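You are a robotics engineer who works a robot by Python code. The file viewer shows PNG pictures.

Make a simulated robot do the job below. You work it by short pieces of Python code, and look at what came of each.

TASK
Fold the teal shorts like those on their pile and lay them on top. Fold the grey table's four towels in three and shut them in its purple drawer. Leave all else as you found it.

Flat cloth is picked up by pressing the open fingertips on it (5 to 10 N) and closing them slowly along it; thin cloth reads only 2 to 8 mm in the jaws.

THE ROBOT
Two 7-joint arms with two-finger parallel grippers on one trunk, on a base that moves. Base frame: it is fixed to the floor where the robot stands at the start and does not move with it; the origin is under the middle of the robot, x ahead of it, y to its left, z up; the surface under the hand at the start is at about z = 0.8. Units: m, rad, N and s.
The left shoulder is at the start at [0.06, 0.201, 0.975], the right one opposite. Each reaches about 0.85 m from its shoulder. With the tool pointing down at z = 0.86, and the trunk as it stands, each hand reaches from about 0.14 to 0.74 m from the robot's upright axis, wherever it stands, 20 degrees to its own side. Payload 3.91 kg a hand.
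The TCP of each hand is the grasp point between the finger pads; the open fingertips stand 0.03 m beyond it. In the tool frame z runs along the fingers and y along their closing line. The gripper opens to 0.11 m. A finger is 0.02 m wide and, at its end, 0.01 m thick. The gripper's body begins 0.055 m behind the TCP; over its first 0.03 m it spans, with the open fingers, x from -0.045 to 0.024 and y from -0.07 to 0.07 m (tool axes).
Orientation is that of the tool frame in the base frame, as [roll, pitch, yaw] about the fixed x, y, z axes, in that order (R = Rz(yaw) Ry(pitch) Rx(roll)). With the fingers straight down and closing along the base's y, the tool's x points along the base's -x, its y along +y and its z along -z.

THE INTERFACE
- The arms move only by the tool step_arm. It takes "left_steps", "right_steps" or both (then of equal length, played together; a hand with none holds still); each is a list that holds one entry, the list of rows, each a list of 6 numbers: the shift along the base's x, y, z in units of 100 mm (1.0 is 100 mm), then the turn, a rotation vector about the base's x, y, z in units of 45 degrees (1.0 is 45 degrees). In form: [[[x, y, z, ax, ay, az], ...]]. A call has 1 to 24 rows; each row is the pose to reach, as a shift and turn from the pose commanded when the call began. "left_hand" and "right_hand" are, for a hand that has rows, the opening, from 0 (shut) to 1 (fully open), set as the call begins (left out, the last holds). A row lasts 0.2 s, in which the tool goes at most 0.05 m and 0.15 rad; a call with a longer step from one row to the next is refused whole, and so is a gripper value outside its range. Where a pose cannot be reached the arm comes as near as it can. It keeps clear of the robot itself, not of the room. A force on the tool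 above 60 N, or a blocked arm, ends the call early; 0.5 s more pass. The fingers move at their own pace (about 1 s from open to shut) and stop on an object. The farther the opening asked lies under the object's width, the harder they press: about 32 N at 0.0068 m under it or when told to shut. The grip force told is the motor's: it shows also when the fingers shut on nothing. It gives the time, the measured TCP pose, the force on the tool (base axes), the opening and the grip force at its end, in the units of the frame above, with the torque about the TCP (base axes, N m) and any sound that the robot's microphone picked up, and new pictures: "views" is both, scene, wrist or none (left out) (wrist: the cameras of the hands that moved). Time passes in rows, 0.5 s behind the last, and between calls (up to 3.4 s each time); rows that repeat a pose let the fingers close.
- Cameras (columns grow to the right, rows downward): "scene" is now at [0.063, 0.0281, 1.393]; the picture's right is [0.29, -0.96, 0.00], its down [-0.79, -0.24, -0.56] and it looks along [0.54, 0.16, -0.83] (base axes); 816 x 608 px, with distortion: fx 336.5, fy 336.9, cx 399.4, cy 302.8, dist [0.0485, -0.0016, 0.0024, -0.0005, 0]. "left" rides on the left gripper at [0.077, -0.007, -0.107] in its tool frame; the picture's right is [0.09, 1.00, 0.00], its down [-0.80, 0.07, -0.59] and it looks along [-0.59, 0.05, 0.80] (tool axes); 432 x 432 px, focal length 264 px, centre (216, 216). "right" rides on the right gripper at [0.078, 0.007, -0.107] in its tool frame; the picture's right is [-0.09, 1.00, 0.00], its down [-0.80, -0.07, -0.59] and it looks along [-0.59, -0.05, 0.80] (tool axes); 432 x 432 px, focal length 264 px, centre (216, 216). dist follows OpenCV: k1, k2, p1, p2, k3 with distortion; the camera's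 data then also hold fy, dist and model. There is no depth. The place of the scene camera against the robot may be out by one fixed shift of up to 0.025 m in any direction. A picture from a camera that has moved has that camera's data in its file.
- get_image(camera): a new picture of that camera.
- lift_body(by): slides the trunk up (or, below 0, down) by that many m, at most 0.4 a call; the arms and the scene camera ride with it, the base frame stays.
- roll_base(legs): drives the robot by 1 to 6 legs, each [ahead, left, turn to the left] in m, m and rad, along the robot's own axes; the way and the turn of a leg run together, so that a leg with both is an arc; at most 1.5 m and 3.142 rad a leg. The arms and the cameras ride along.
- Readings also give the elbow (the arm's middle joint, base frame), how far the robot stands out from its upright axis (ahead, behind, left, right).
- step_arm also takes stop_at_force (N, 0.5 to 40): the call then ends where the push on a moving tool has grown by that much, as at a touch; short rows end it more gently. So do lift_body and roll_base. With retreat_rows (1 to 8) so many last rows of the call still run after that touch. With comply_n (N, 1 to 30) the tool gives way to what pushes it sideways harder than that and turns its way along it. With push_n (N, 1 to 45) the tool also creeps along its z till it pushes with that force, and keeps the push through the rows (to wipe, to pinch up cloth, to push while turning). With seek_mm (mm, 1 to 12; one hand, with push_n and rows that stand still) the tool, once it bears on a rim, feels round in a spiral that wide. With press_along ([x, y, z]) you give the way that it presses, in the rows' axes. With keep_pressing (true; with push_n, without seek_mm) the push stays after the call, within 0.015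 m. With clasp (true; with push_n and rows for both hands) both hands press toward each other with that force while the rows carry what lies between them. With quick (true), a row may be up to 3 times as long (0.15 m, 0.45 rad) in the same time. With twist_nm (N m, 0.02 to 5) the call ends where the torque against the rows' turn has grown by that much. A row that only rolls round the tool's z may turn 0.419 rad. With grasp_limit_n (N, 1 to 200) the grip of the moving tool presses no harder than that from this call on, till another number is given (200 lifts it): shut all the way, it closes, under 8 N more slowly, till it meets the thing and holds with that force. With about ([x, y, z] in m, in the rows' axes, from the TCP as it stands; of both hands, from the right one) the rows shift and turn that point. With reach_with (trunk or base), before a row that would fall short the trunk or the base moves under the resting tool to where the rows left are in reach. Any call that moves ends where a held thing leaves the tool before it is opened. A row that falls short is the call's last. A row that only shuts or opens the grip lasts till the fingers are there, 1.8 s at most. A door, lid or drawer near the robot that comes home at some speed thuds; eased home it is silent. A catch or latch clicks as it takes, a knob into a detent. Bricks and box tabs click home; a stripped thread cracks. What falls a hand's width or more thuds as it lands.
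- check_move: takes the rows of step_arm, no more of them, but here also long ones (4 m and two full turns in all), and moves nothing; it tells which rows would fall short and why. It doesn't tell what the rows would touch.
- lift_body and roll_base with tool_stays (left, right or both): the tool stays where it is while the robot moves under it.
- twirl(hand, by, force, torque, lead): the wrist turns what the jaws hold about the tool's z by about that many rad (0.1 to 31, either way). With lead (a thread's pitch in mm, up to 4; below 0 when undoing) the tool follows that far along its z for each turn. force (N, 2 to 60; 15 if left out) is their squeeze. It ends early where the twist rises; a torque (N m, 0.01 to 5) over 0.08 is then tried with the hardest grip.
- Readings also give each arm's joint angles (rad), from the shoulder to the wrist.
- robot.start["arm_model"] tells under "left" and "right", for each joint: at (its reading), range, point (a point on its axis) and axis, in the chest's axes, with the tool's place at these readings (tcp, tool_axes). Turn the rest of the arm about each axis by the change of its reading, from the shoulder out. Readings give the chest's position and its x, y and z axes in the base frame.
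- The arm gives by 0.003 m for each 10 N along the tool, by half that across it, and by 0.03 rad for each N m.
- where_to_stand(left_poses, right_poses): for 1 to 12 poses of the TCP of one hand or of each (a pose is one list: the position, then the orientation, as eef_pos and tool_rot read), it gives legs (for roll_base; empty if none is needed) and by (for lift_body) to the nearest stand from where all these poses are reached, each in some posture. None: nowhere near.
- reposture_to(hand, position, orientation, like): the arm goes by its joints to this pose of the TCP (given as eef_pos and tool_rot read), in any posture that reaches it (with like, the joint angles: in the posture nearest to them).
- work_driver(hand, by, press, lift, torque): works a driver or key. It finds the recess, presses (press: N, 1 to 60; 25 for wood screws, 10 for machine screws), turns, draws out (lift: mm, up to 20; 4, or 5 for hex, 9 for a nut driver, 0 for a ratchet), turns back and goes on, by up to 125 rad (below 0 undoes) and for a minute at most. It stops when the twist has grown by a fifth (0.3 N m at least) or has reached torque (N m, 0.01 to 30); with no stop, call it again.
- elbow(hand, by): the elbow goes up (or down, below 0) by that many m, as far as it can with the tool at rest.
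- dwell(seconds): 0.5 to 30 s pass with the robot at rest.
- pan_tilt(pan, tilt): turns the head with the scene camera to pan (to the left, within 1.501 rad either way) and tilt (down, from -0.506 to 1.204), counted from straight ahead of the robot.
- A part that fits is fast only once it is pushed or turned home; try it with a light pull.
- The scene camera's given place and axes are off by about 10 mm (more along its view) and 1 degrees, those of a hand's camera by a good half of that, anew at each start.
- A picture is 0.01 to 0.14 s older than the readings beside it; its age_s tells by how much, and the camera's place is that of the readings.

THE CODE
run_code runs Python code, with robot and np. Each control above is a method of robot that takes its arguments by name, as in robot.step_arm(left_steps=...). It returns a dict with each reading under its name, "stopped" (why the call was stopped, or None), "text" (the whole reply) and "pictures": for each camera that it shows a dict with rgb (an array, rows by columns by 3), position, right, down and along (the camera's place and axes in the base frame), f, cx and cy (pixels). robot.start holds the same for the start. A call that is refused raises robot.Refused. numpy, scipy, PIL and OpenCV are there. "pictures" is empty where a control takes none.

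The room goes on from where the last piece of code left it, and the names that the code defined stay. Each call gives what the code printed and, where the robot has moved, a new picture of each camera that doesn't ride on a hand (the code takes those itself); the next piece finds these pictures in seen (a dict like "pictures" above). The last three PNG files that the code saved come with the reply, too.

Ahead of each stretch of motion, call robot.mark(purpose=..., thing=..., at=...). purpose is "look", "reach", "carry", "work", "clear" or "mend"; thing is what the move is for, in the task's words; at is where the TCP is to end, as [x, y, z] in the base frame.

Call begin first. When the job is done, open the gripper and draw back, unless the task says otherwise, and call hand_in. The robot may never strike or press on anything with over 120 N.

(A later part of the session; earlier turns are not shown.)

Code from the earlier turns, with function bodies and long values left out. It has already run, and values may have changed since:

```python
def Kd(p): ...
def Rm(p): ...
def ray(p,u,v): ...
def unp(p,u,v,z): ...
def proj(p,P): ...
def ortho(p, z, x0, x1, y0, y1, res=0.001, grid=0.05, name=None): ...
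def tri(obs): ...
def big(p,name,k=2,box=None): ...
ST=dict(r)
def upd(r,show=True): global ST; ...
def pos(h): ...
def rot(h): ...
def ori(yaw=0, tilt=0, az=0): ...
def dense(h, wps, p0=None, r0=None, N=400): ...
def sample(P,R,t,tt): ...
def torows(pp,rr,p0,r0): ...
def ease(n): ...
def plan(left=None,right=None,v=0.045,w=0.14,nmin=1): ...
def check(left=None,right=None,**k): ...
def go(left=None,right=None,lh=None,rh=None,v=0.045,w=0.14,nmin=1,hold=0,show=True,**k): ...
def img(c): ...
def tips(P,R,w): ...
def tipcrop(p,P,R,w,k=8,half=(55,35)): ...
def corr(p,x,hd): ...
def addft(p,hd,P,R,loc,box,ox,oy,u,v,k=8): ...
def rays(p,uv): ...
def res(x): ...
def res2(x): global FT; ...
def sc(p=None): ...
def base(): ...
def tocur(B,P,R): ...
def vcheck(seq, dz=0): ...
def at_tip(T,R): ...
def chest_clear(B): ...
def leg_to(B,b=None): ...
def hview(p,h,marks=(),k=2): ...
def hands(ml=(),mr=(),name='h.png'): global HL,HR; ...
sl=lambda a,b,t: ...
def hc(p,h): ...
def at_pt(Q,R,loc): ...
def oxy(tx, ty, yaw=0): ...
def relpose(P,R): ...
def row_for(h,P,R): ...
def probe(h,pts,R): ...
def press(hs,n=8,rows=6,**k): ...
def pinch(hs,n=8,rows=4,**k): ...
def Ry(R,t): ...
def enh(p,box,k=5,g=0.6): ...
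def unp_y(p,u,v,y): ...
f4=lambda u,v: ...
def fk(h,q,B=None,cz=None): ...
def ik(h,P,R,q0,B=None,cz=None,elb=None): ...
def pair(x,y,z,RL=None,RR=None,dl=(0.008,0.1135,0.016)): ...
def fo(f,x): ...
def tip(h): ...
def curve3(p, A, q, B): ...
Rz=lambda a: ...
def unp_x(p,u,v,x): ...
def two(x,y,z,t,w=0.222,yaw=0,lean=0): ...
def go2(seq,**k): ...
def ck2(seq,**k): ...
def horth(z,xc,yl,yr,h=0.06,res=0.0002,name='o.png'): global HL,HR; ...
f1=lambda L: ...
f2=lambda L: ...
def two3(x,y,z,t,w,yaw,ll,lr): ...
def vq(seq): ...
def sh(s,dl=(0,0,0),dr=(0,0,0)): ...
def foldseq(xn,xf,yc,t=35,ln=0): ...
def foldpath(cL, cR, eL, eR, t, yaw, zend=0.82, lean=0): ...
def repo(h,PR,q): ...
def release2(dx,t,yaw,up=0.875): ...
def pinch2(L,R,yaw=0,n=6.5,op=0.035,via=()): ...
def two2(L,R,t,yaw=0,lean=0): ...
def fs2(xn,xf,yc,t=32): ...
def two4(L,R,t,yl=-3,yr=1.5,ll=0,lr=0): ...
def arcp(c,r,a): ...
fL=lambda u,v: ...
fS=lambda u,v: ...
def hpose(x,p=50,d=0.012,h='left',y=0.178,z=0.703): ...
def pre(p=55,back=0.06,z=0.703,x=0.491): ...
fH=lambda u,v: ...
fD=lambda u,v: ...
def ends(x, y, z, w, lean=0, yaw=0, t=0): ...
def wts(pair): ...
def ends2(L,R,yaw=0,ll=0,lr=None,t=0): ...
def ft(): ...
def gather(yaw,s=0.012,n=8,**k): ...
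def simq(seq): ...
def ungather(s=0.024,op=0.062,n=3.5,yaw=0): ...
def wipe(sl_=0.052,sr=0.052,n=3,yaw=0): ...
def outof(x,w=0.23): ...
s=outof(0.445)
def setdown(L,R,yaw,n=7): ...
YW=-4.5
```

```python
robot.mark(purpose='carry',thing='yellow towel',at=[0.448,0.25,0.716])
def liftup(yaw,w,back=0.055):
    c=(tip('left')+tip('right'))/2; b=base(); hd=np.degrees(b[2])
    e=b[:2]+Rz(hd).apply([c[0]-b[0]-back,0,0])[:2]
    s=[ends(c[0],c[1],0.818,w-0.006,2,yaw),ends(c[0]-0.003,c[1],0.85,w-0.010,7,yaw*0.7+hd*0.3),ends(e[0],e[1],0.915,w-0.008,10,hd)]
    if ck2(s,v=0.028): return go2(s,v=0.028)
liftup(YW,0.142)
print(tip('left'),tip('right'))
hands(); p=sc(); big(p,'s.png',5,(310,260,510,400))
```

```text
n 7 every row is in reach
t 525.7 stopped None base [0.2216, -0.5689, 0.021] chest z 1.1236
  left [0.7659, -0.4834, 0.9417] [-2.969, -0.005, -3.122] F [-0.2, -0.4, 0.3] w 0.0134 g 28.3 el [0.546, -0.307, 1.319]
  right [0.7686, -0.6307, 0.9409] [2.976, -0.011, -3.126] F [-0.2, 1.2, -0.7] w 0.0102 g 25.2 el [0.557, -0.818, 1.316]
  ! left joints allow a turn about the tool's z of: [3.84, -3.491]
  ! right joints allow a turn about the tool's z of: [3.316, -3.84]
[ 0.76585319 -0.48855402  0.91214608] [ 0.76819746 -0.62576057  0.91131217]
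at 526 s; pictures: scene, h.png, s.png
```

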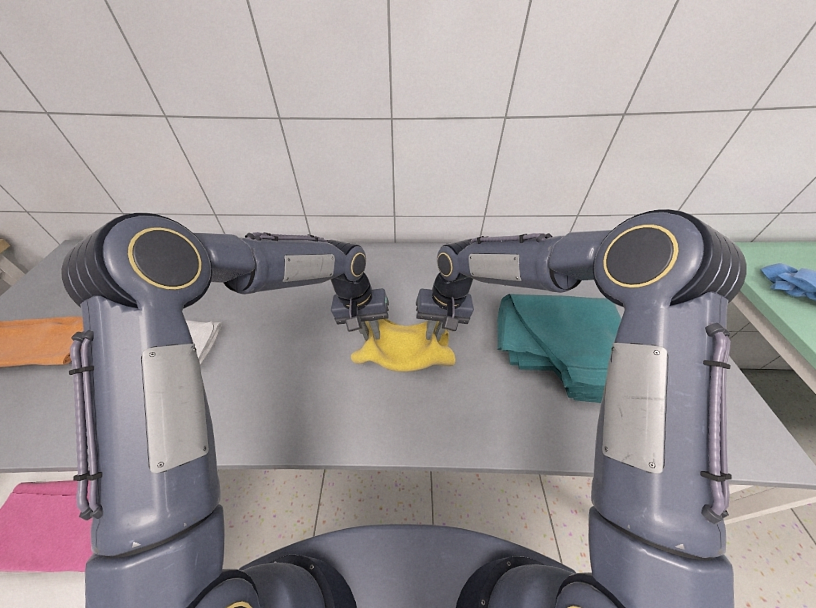

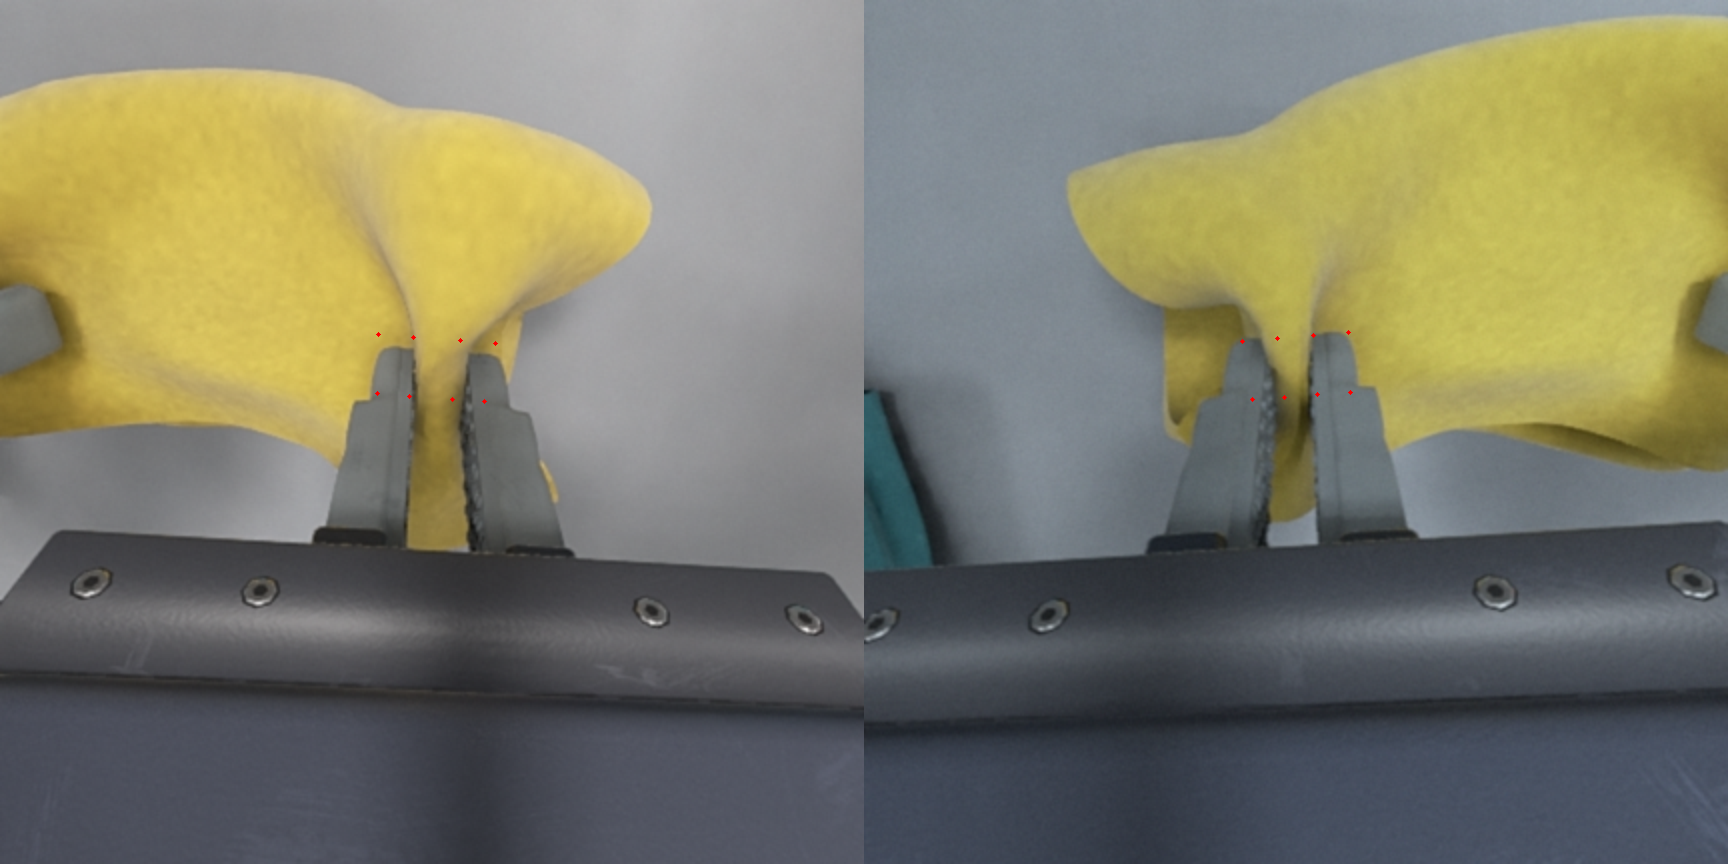

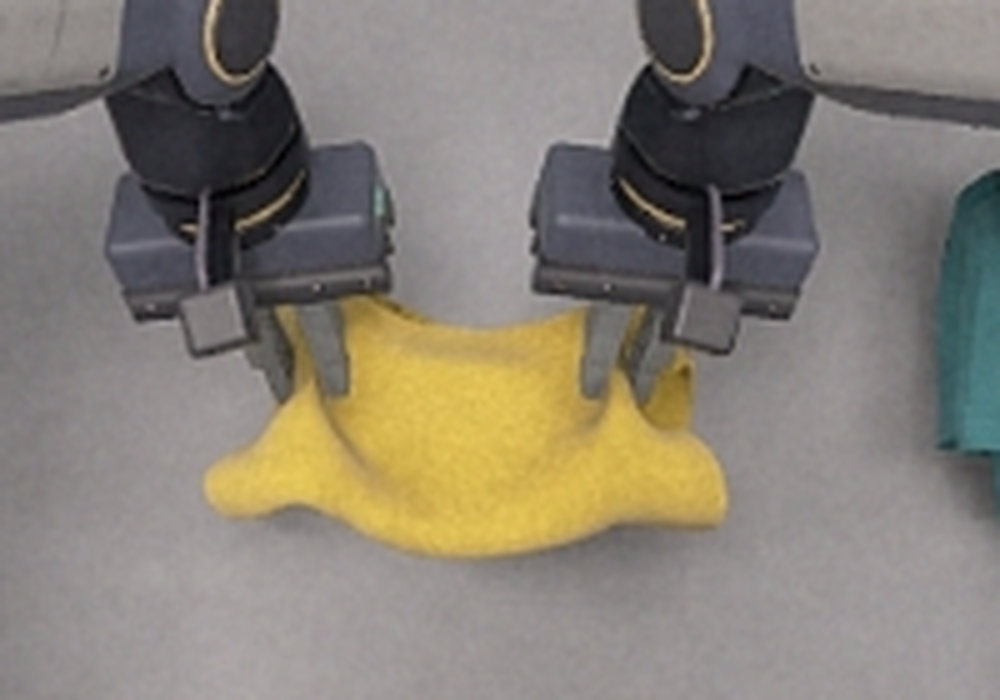

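```python
r=upd(robot.roll_base(legs=[leg_to([0.02,0.18,0])]))
if not r['stopped']:
    s=[ends(0.47,0.182,0.905,0.137,9),ends(0.426,0.182,0.85,0.139,5,0,-2),ends(0.43,0.182,0.785,0.141,3,0,-3),ends(0.442,0.182,0.745,0.142,2,0,-2)]
    if ck2(s,v=0.035): go2(s,v=0.035)
hands(); p=sc(); big(p,'s.png',5,(260,330,560,530))
```

```text
t 530.2 stopped None base [0.0258, 0.1766, -0.026] chest z 1.1236
  left [0.5753, 0.2464, 0.9415] [-2.971, -0.005, 3.122] F [0.0, -0.6, 0.2] w 0.0134 g 28.9 el [0.362, 0.432, 1.319]
  right [0.5726, 0.0991, 0.9405] [2.976, -0.011, 3.119] F [-0.3, 1.1, -0.3] w 0.0102 g 24.9 el [0.354, -0.079, 1.316]
n 10 every row is in reach
t 532.8 stopped None base [0.0258, 0.1764, -0.026] chest z 1.1243
  left [0.4426, 0.2543, 0.7752] [-3.098, -0.037, 3.14] F [-0.2, -1.3, 0.3] w 0.0134 g 28.7 el [0.392, 0.351, 1.2749]
  right [0.4427, 0.1104, 0.7754] [3.101, -0.038, -3.14] F [-0.3, 2.6, -0.2] w 0.0102 g 25.8 el [0.386, 0.003, 1.27]
  ! left joints allow a turn about the tool's z of: [4.363, -3.665]
  ! right joints allow a turn about the tool's z of: [3.665, -4.189]
at 533 s; pictures: scene, h.png, s.png
```

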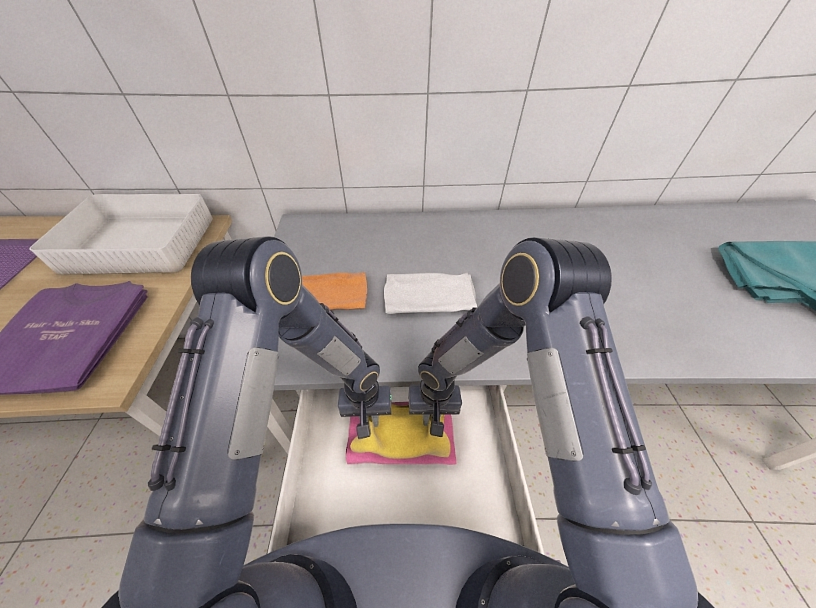

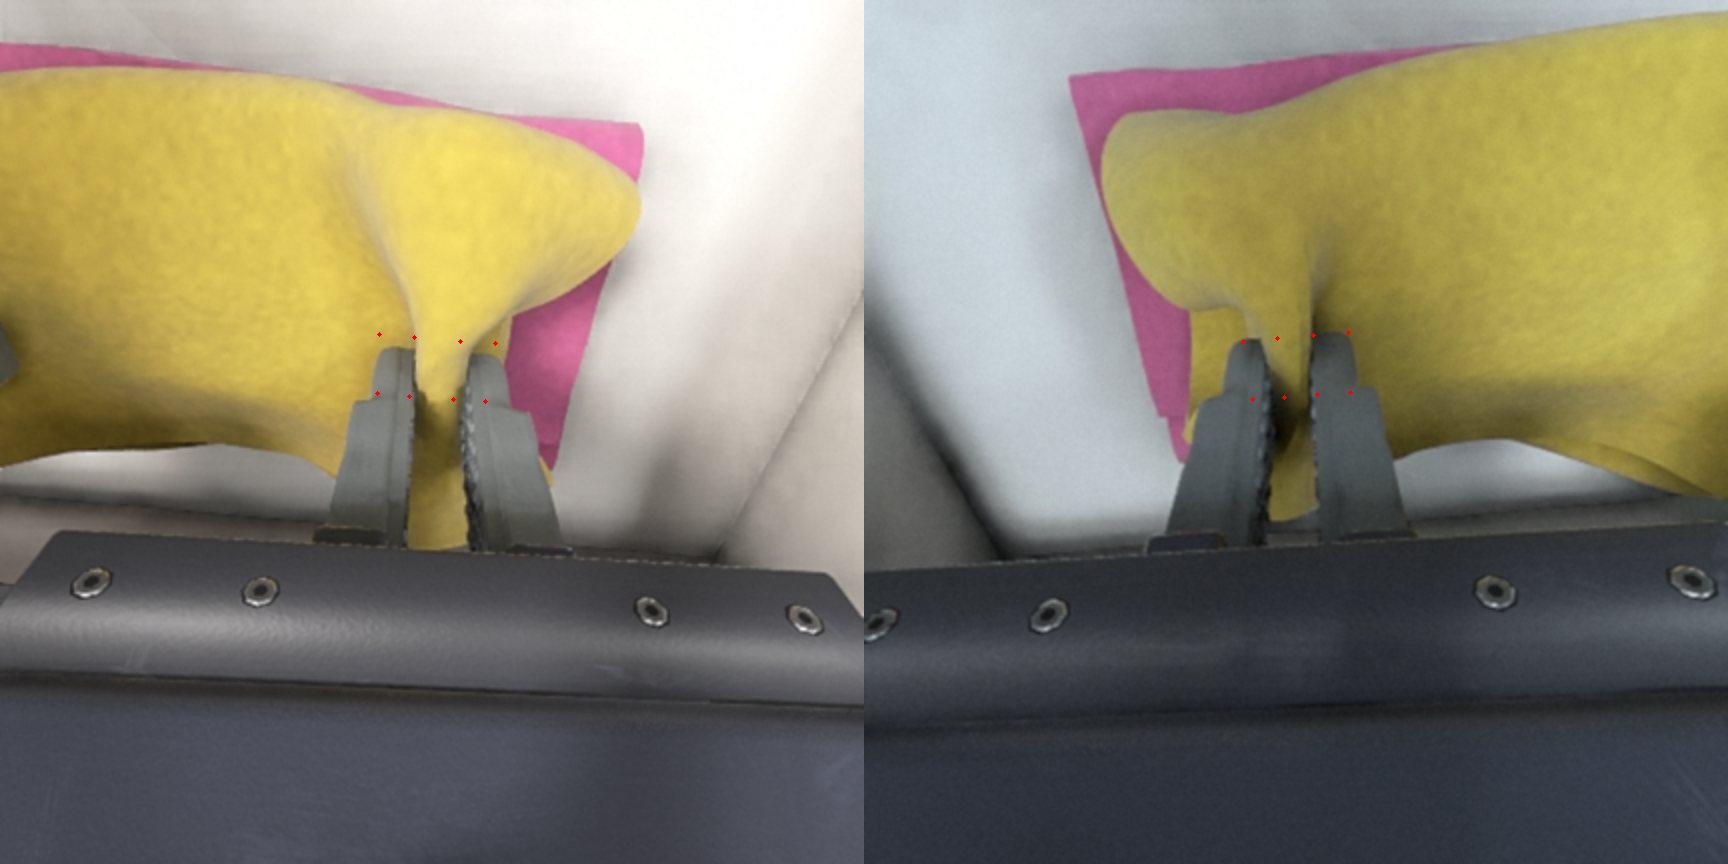

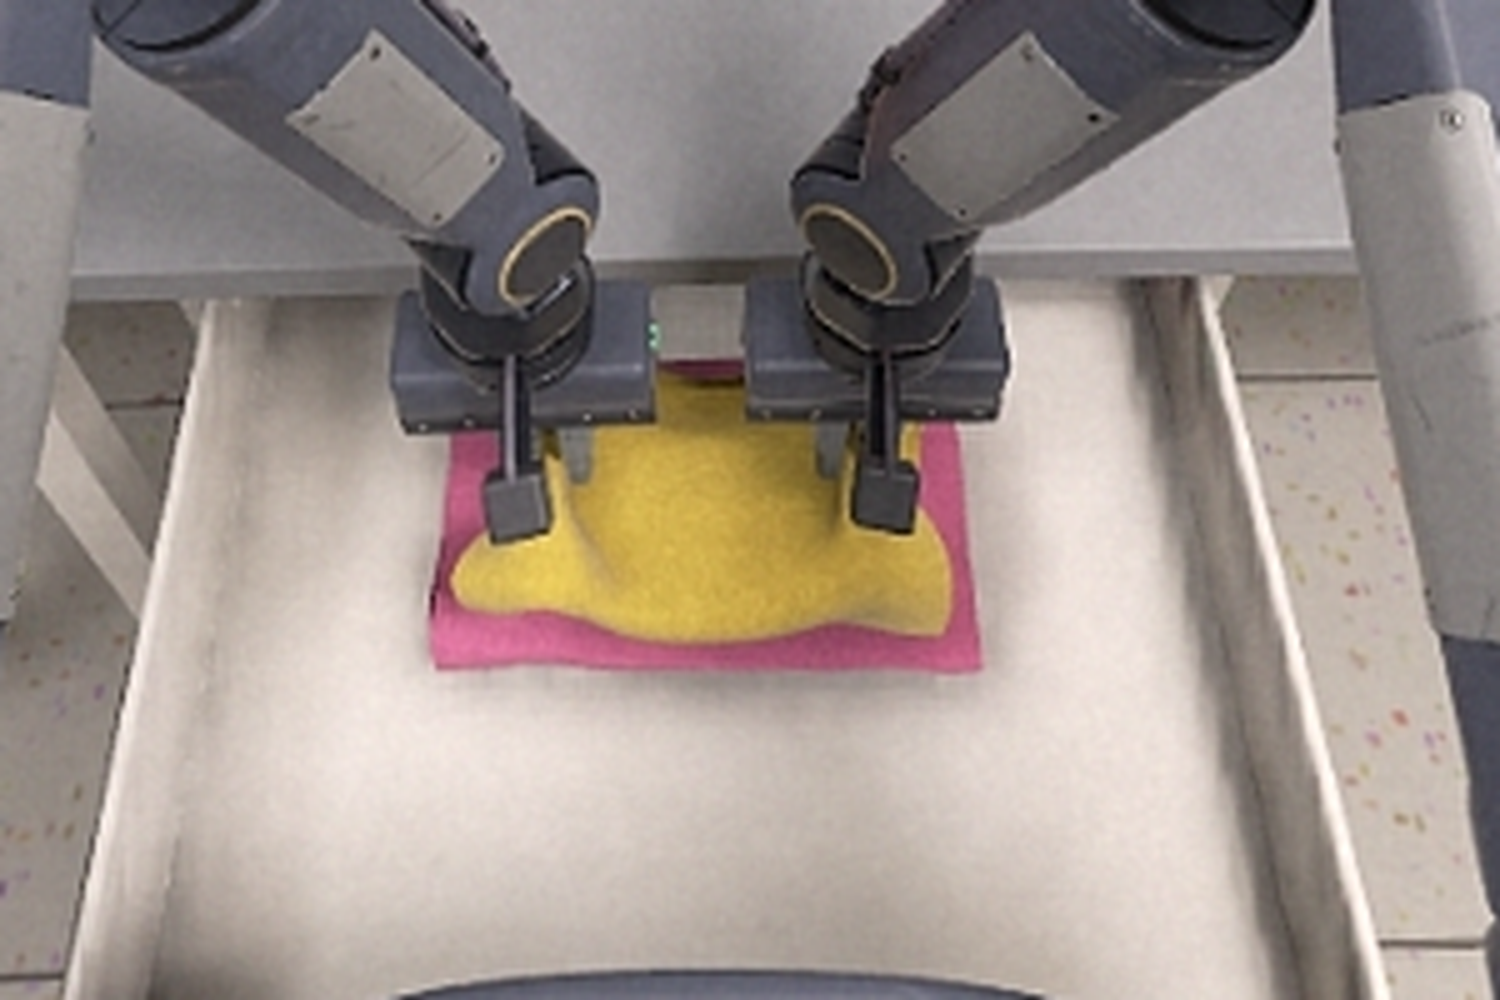

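```python
s=[ends(0.454,0.182,0.722,0.142,1.5,0,-1),ends(0.447,0.182,0.693,0.142,1,0,0)]
go2(s,v=0.015)
print(tip('left'),tip('right'))
hands(); p=sc(); big(p,'s.png',5,(260,350,560,530))
```

```text
t 534.4 stopped None base [0.0258, 0.1764, -0.026] chest z 1.1238
  left [0.447, 0.2528, 0.7241] [-3.126, 0.003, -3.138] F [0.2, -1.7, 2.5] w 0.0134 g 28.6 el [0.403, 0.314, 1.234]
  right [0.4471, 0.1106, 0.723] [3.128, 0.002, -3.138] F [-0.2, 2.8, 0.9] w 0.0102 g 25.9 el [0.397, 0.039, 1.23]
  ! left joints allow a turn about the tool's z of: [4.363, -3.665]
  ! right joints allow a turn about the tool's z of: [3.665, -4.363]
[0.44709167 0.25233257 0.69410378] [0.44715853 0.11100798 0.69300283]
at 534 s; pictures: scene, h.png, s.png
```

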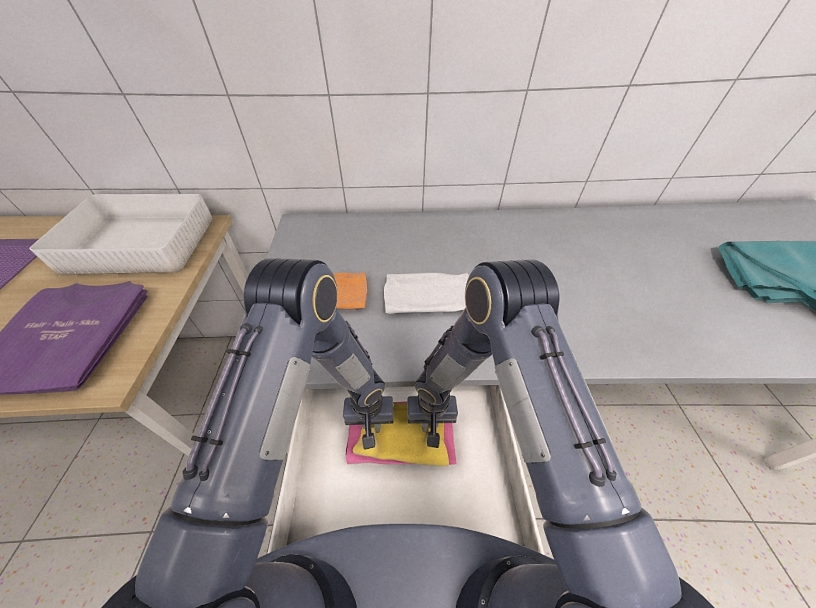

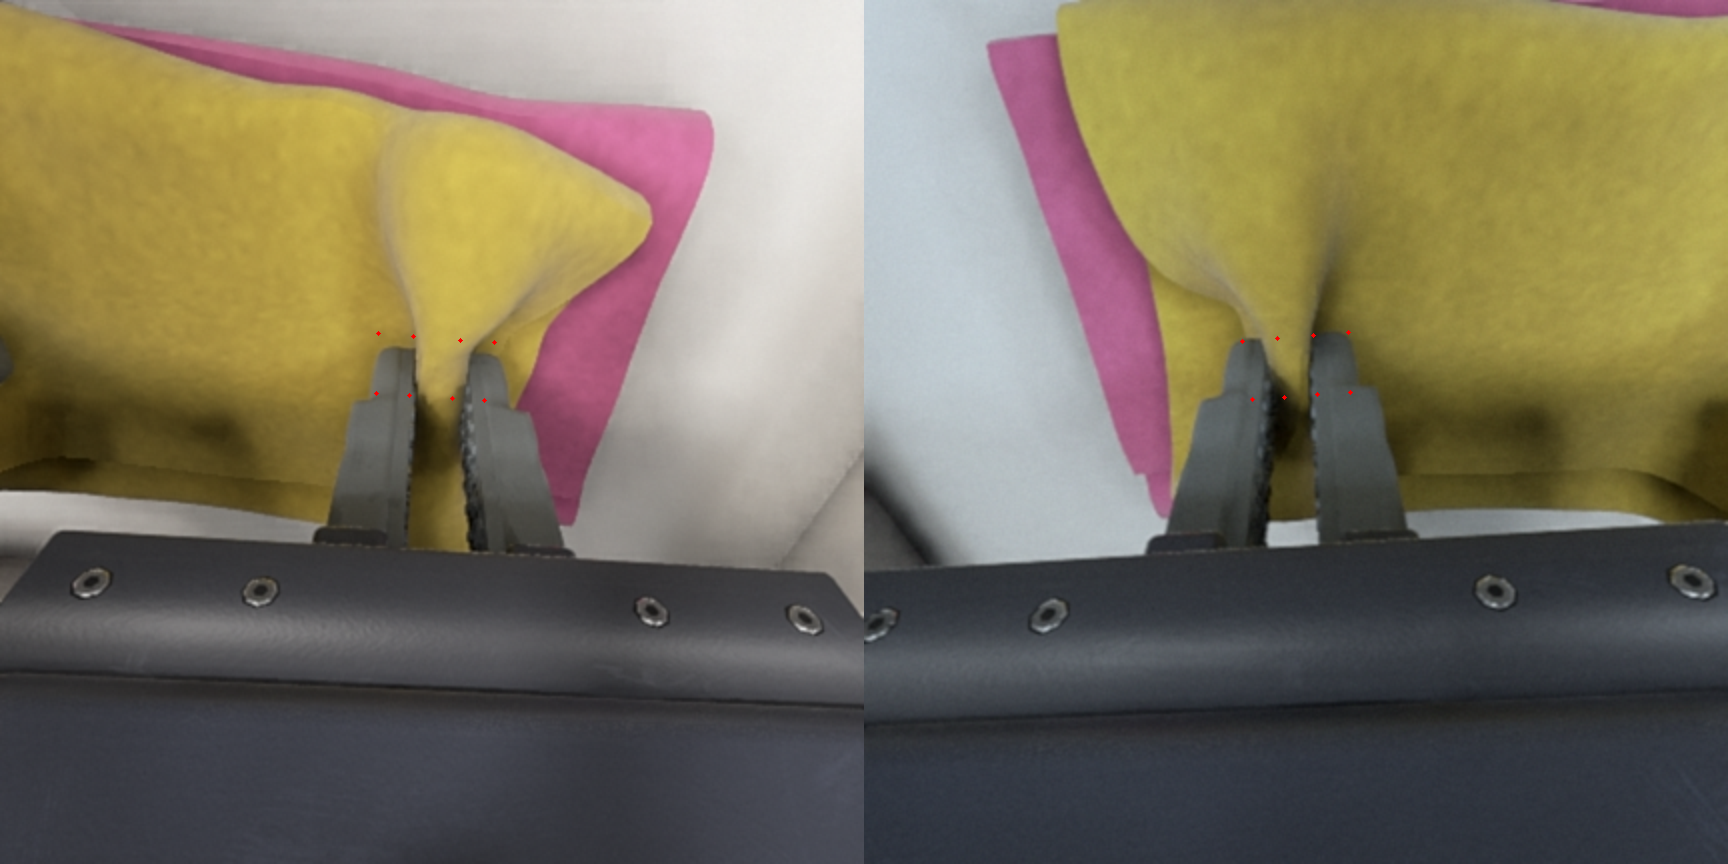

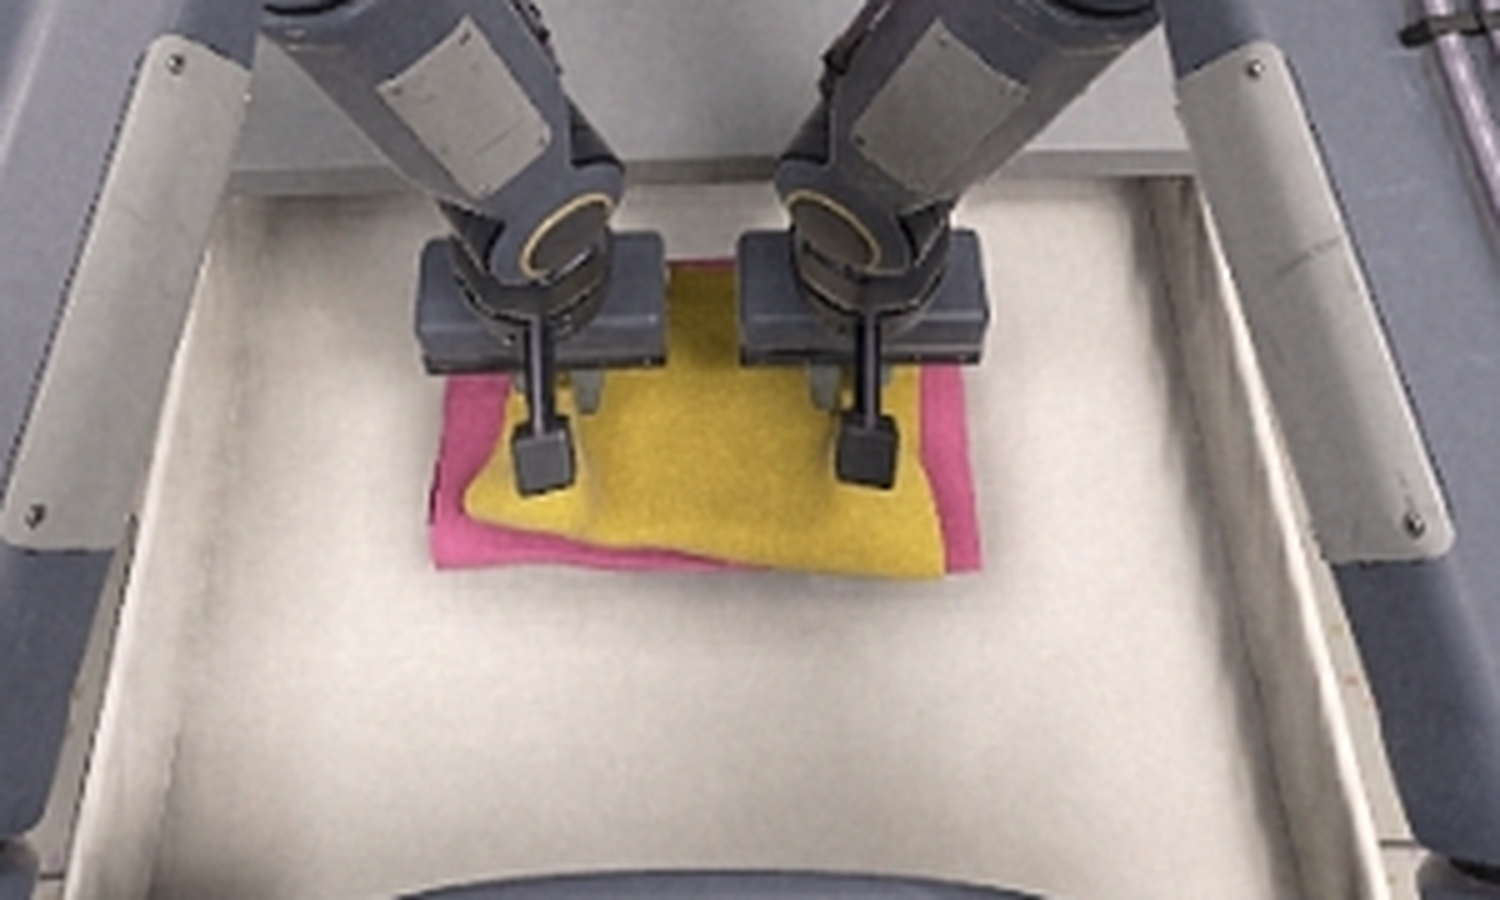

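```python
robot.mark(purpose='work',thing='yellow towel',at=[0.447,0.33,0.716])
def unpinch(dz,s=0.025,op=0.062):
    fr=[0.05,0.35,0.7,1]; fz=[0.3,0.7,1,1]
    return upd(robot.step_arm(left_steps=[[[0,s*f*10,dz*g*10,0,0,0] for f,g in zip(fr,fz)]],right_steps=[[[0,-s*f*10,dz*g*10,0,0,0] for f,g in zip(fr,fz)]],left_hand=op/0.11,right_hand=op/0.11))
unpinch(-0.006)
print(tip('left'),tip('right'))
hands(); p=sc(); big(p,'s.png',5,(260,350,560,530))
```

```text
t 535.6 stopped None base [0.0258, 0.1764, -0.026] chest z 1.1237
  left [0.4465, 0.278, 0.7168] [-3.126, 0.0, -3.14] F [-0.1, -1.6, 1.2] w 0.063 g 1.1 el [0.408, 0.331, 1.229]
  right [0.447, 0.0853, 0.7169] [3.129, 0.007, -3.138] F [0.0, 1.9, 0.5] w 0.0627 g 1.1 el [0.4, 0.026, 1.227]
  ! left joints allow a turn about the tool's z of: [4.363, -3.84]
  ! right joints allow a turn about the tool's z of: [3.665, -4.363]
[0.44650074 0.27753224 0.68680365] [0.44720862 0.08567852 0.68690311]
at 536 s; pictures: scene, h.png, s.png
```

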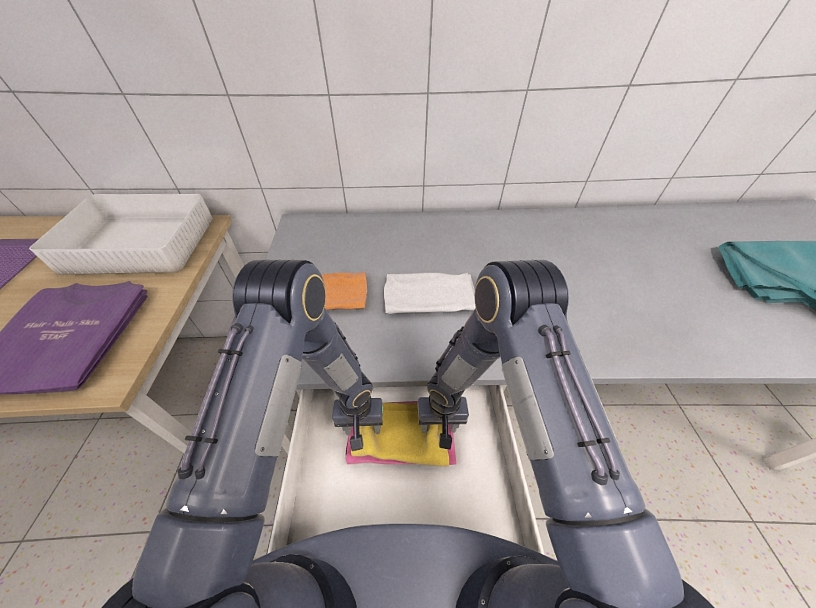

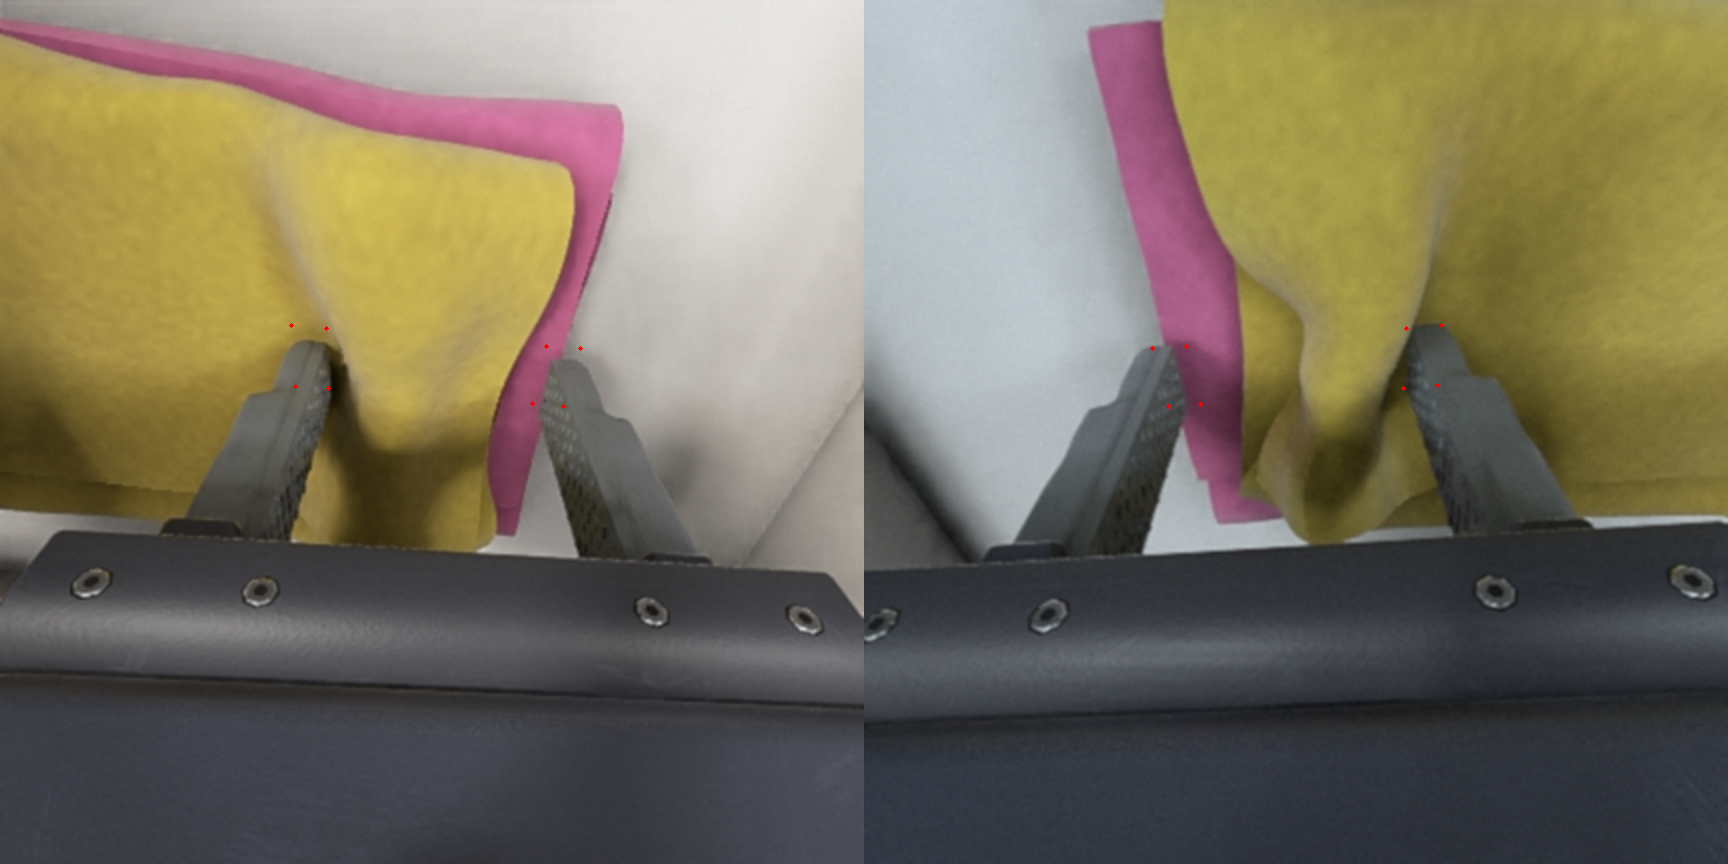

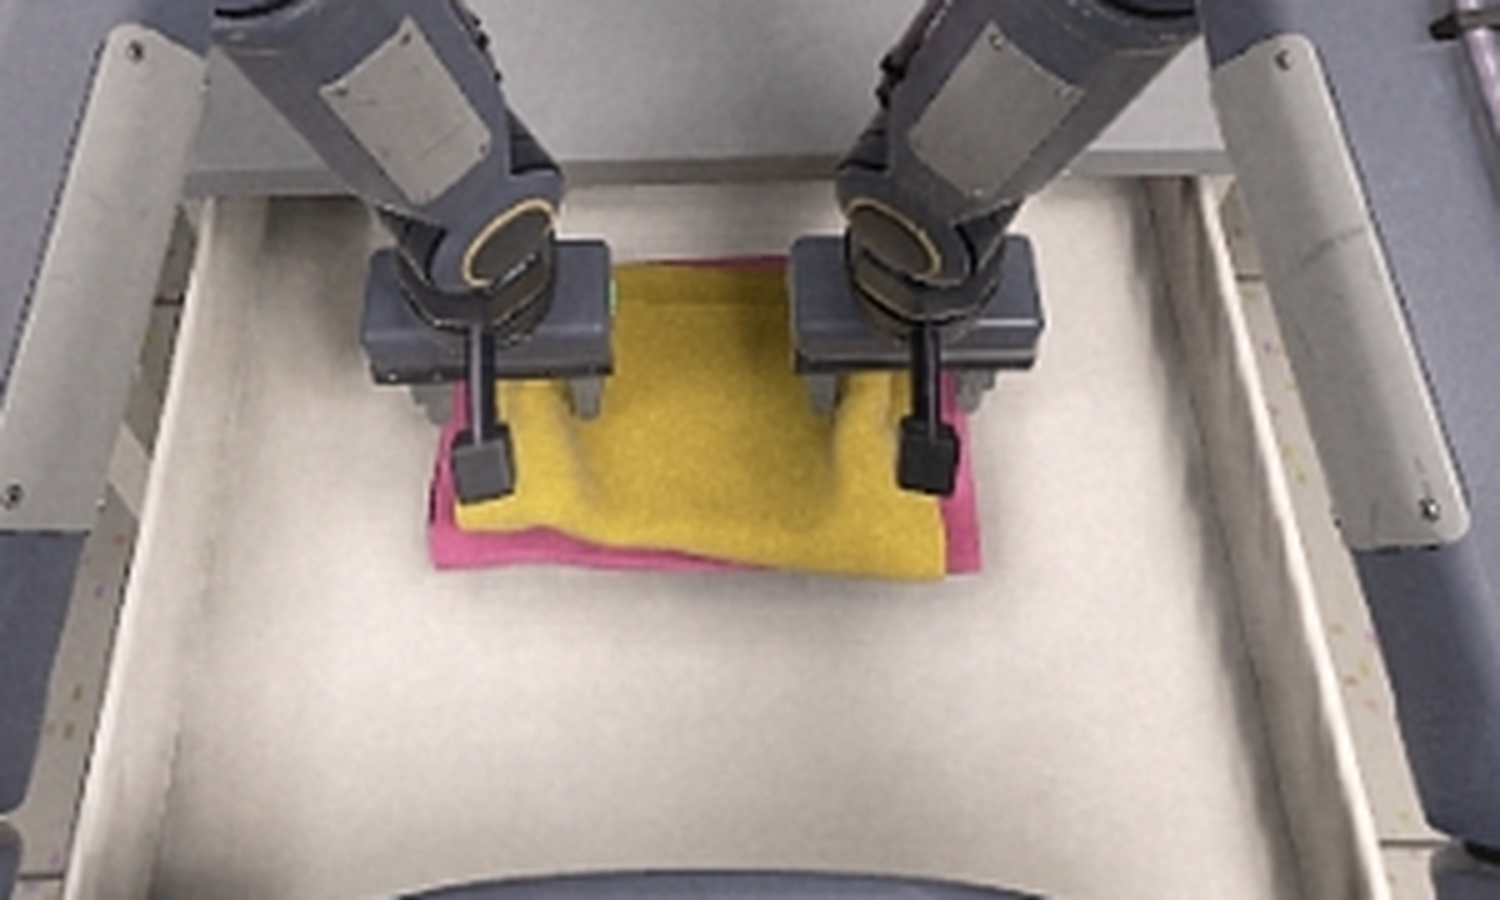

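```python
robot.mark(purpose='mend',thing='yellow towel',at=[0.447,0.32,0.742])
fr=[0.3,0.65,1,1]
upd(robot.step_arm(left_steps=[[[0,-0.23*f,0.04*min(1,2*f),0,0,0] for f in fr]],right_steps=[[[0,0.23*f,0.04*min(1,2*f),0,0,0] for f in fr]],left_hand=0,right_hand=0))
rows=[[0,0,0.22*f,0,0,0] for f in(0.3,0.75,1)]
upd(robot.step_arm(left_steps=[rows],right_steps=[rows]))
print(tip('left'),tip('right'))
hands(); p=sc(); big(p,'s.png',5,(260,350,560,530))
```

```text
t 538.1 stopped None base [0.0258, 0.1764, -0.026] chest z 1.1237
  left [0.447, 0.2545, 0.7212] [-3.131, 0.0, -3.14] F [0.5, -2.3, 1.8] w 0.0134 g 29.4 el [0.404, 0.3129, 1.231]
  right [0.4467, 0.1088, 0.721] [3.126, 0.004, -3.14] F [-0.4, 3.2, 0.4] w 0.009 g 32.0 el [0.397, 0.04, 1.229]
  ! left joints allow a turn about the tool's z of: [4.363, -3.665]
  ! right joints allow a turn about the tool's z of: [3.665, -4.363]
t 539.3 stopped None base [0.0258, 0.1764, -0.026] chest z 1.1237
  left [0.4468, 0.2546, 0.7431] [-3.124, -0.002, -3.14] F [-0.2, -2.3, 0.4] w 0.0131 g 31.7 el [0.398, 0.323, 1.251]
  right [0.4467, 0.1089, 0.7425] [3.126, 0.004, -3.14] F [-0.2, 3.2, -0.7] w 0.009 g 32.5 el [0.391, 0.034, 1.248]
  ! left joints allow a turn about the tool's z of: [4.363, -3.665]
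  ! right joints allow a turn about the tool's z of: [3.665, -4.363]
[0.44674085 0.25407215 0.7131047 ] [0.44681924 0.10936795 0.71250389]
at 540 s; pictures: scene, h.png, s.png
```

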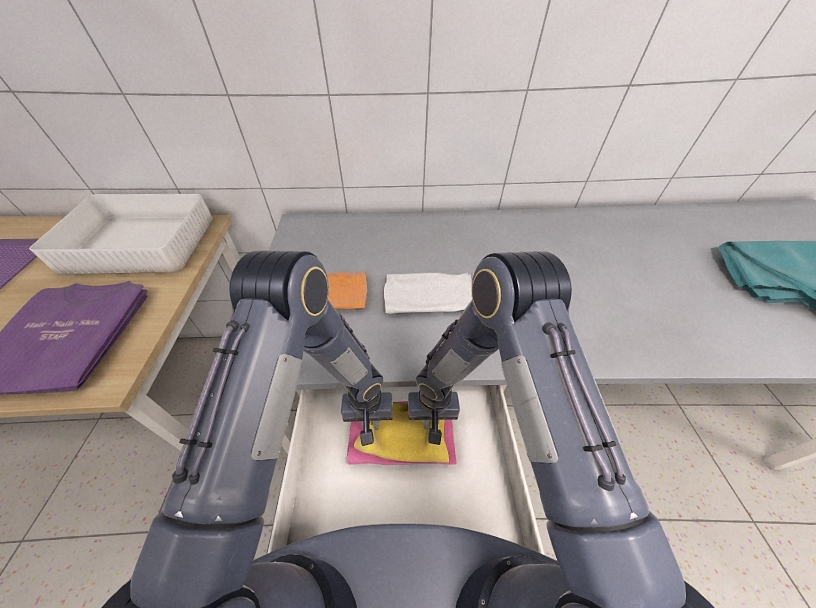

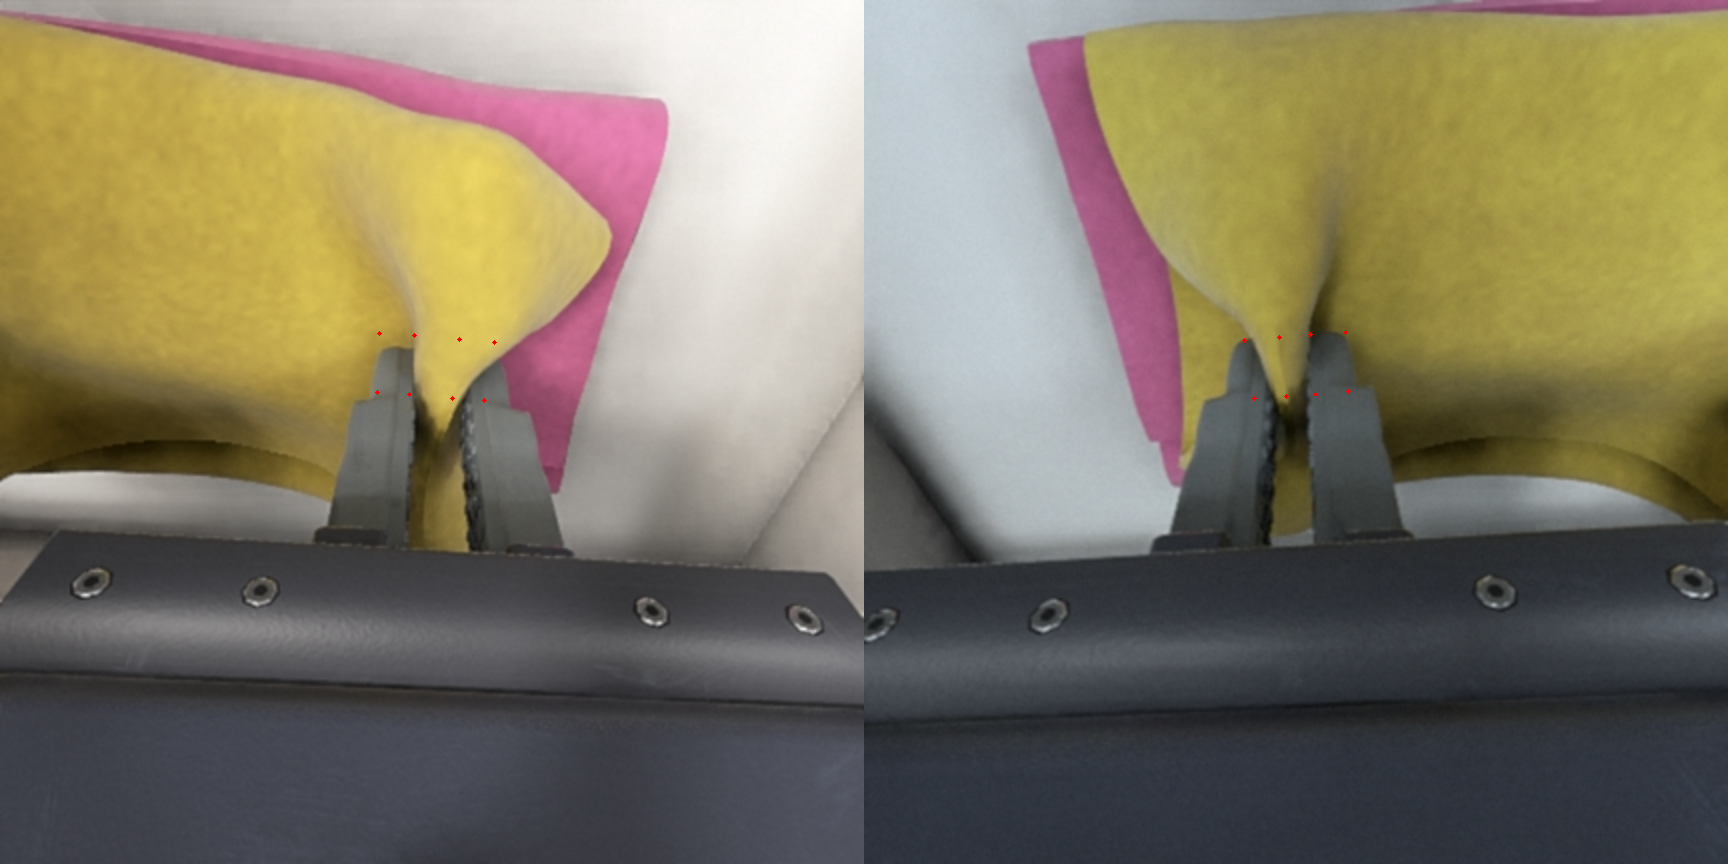

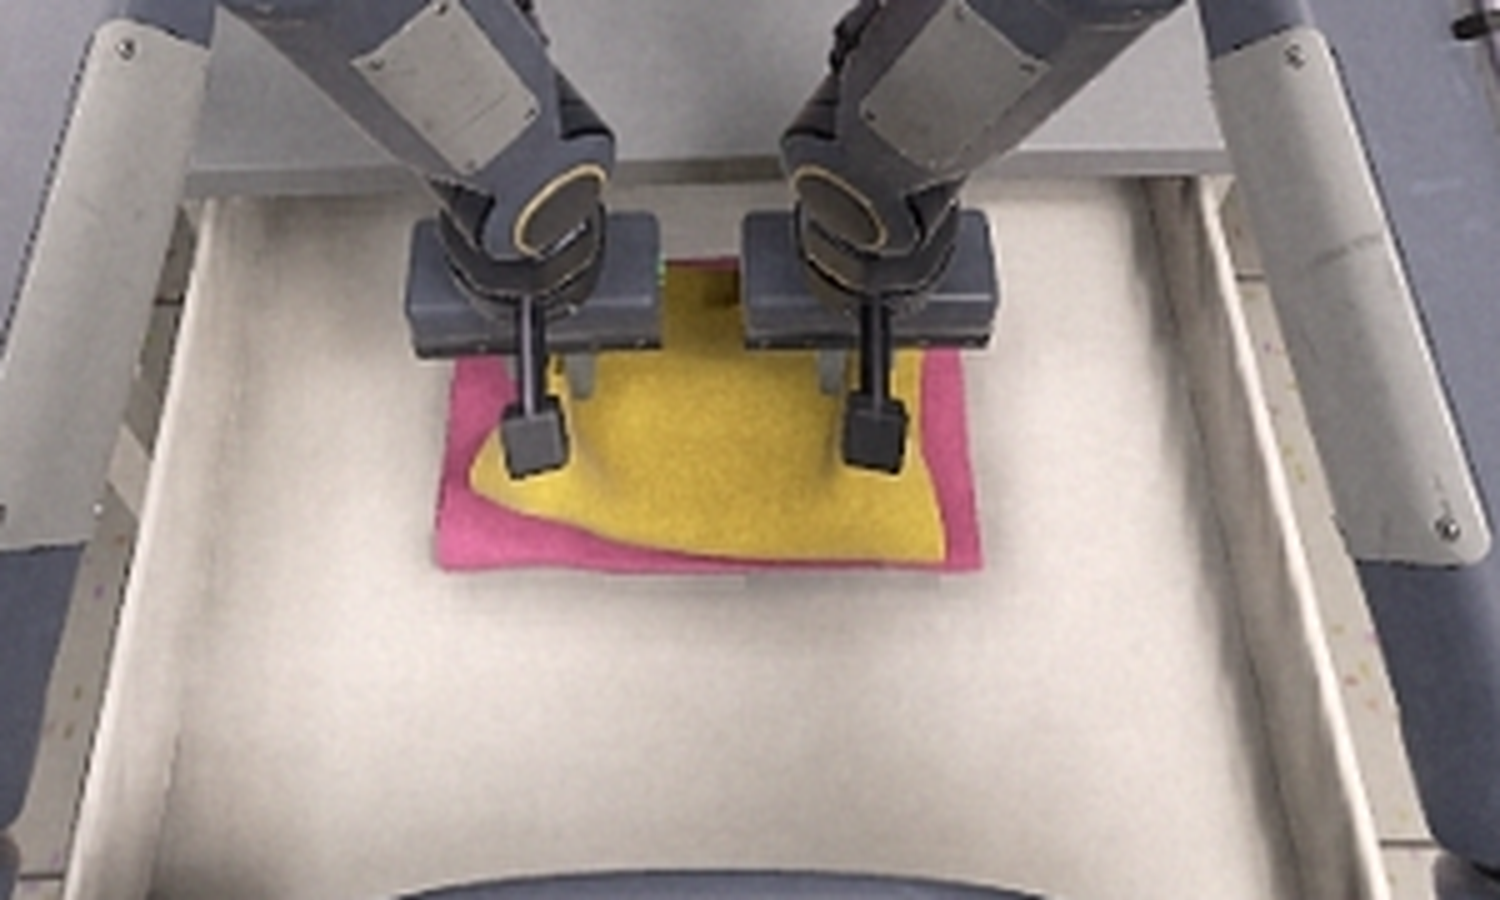

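```python
def slideout(s=0.062,dz=-0.012,ol=0.030,or_=0.026):
    fr=[0.02,0.1,0.3,0.55,0.8,0.95,1]; fz=[0,0,0.1,0.35,0.7,0.9,1]
    return upd(robot.step_arm(left_steps=[[[0,s*f*10,dz*g*10,0,0,0] for f,g in zip(fr,fz)]],right_steps=[[[0,-s*f*10,dz*g*10,0,0,0] for f,g in zip(fr,fz)]],left_hand=ol/0.11,right_hand=or_/0.11))
slideout()
print(tip('left'),tip('right'))
hands(); p=sc(); big(p,'s.png',5,(260,350,560,530))
```

```text
t 541.8 stopped None base [0.0258, 0.1764, -0.026] chest z 1.1237
  left [0.4475, 0.3174, 0.7309] [-3.133, -0.002, -3.14] F [-0.2, 0.4, 1.2] w 0.0301 g 0.1 el [0.406, 0.363, 1.243]
  right [0.4464, 0.0456, 0.7312] [3.126, 0.002, -3.14] F [-0.1, 0.4, -0.2] w 0.0259 g 0.1 el [0.398, -0.01, 1.242]
  ! left joints allow a turn about the tool's z of: [4.189, -3.84]
  ! right joints allow a turn about the tool's z of: [3.84, -4.189]
[0.44744041 0.31714213 0.70090117] [0.44645925 0.04606786 0.70120371]
at 542 s; pictures: scene, h.png, s.png
```

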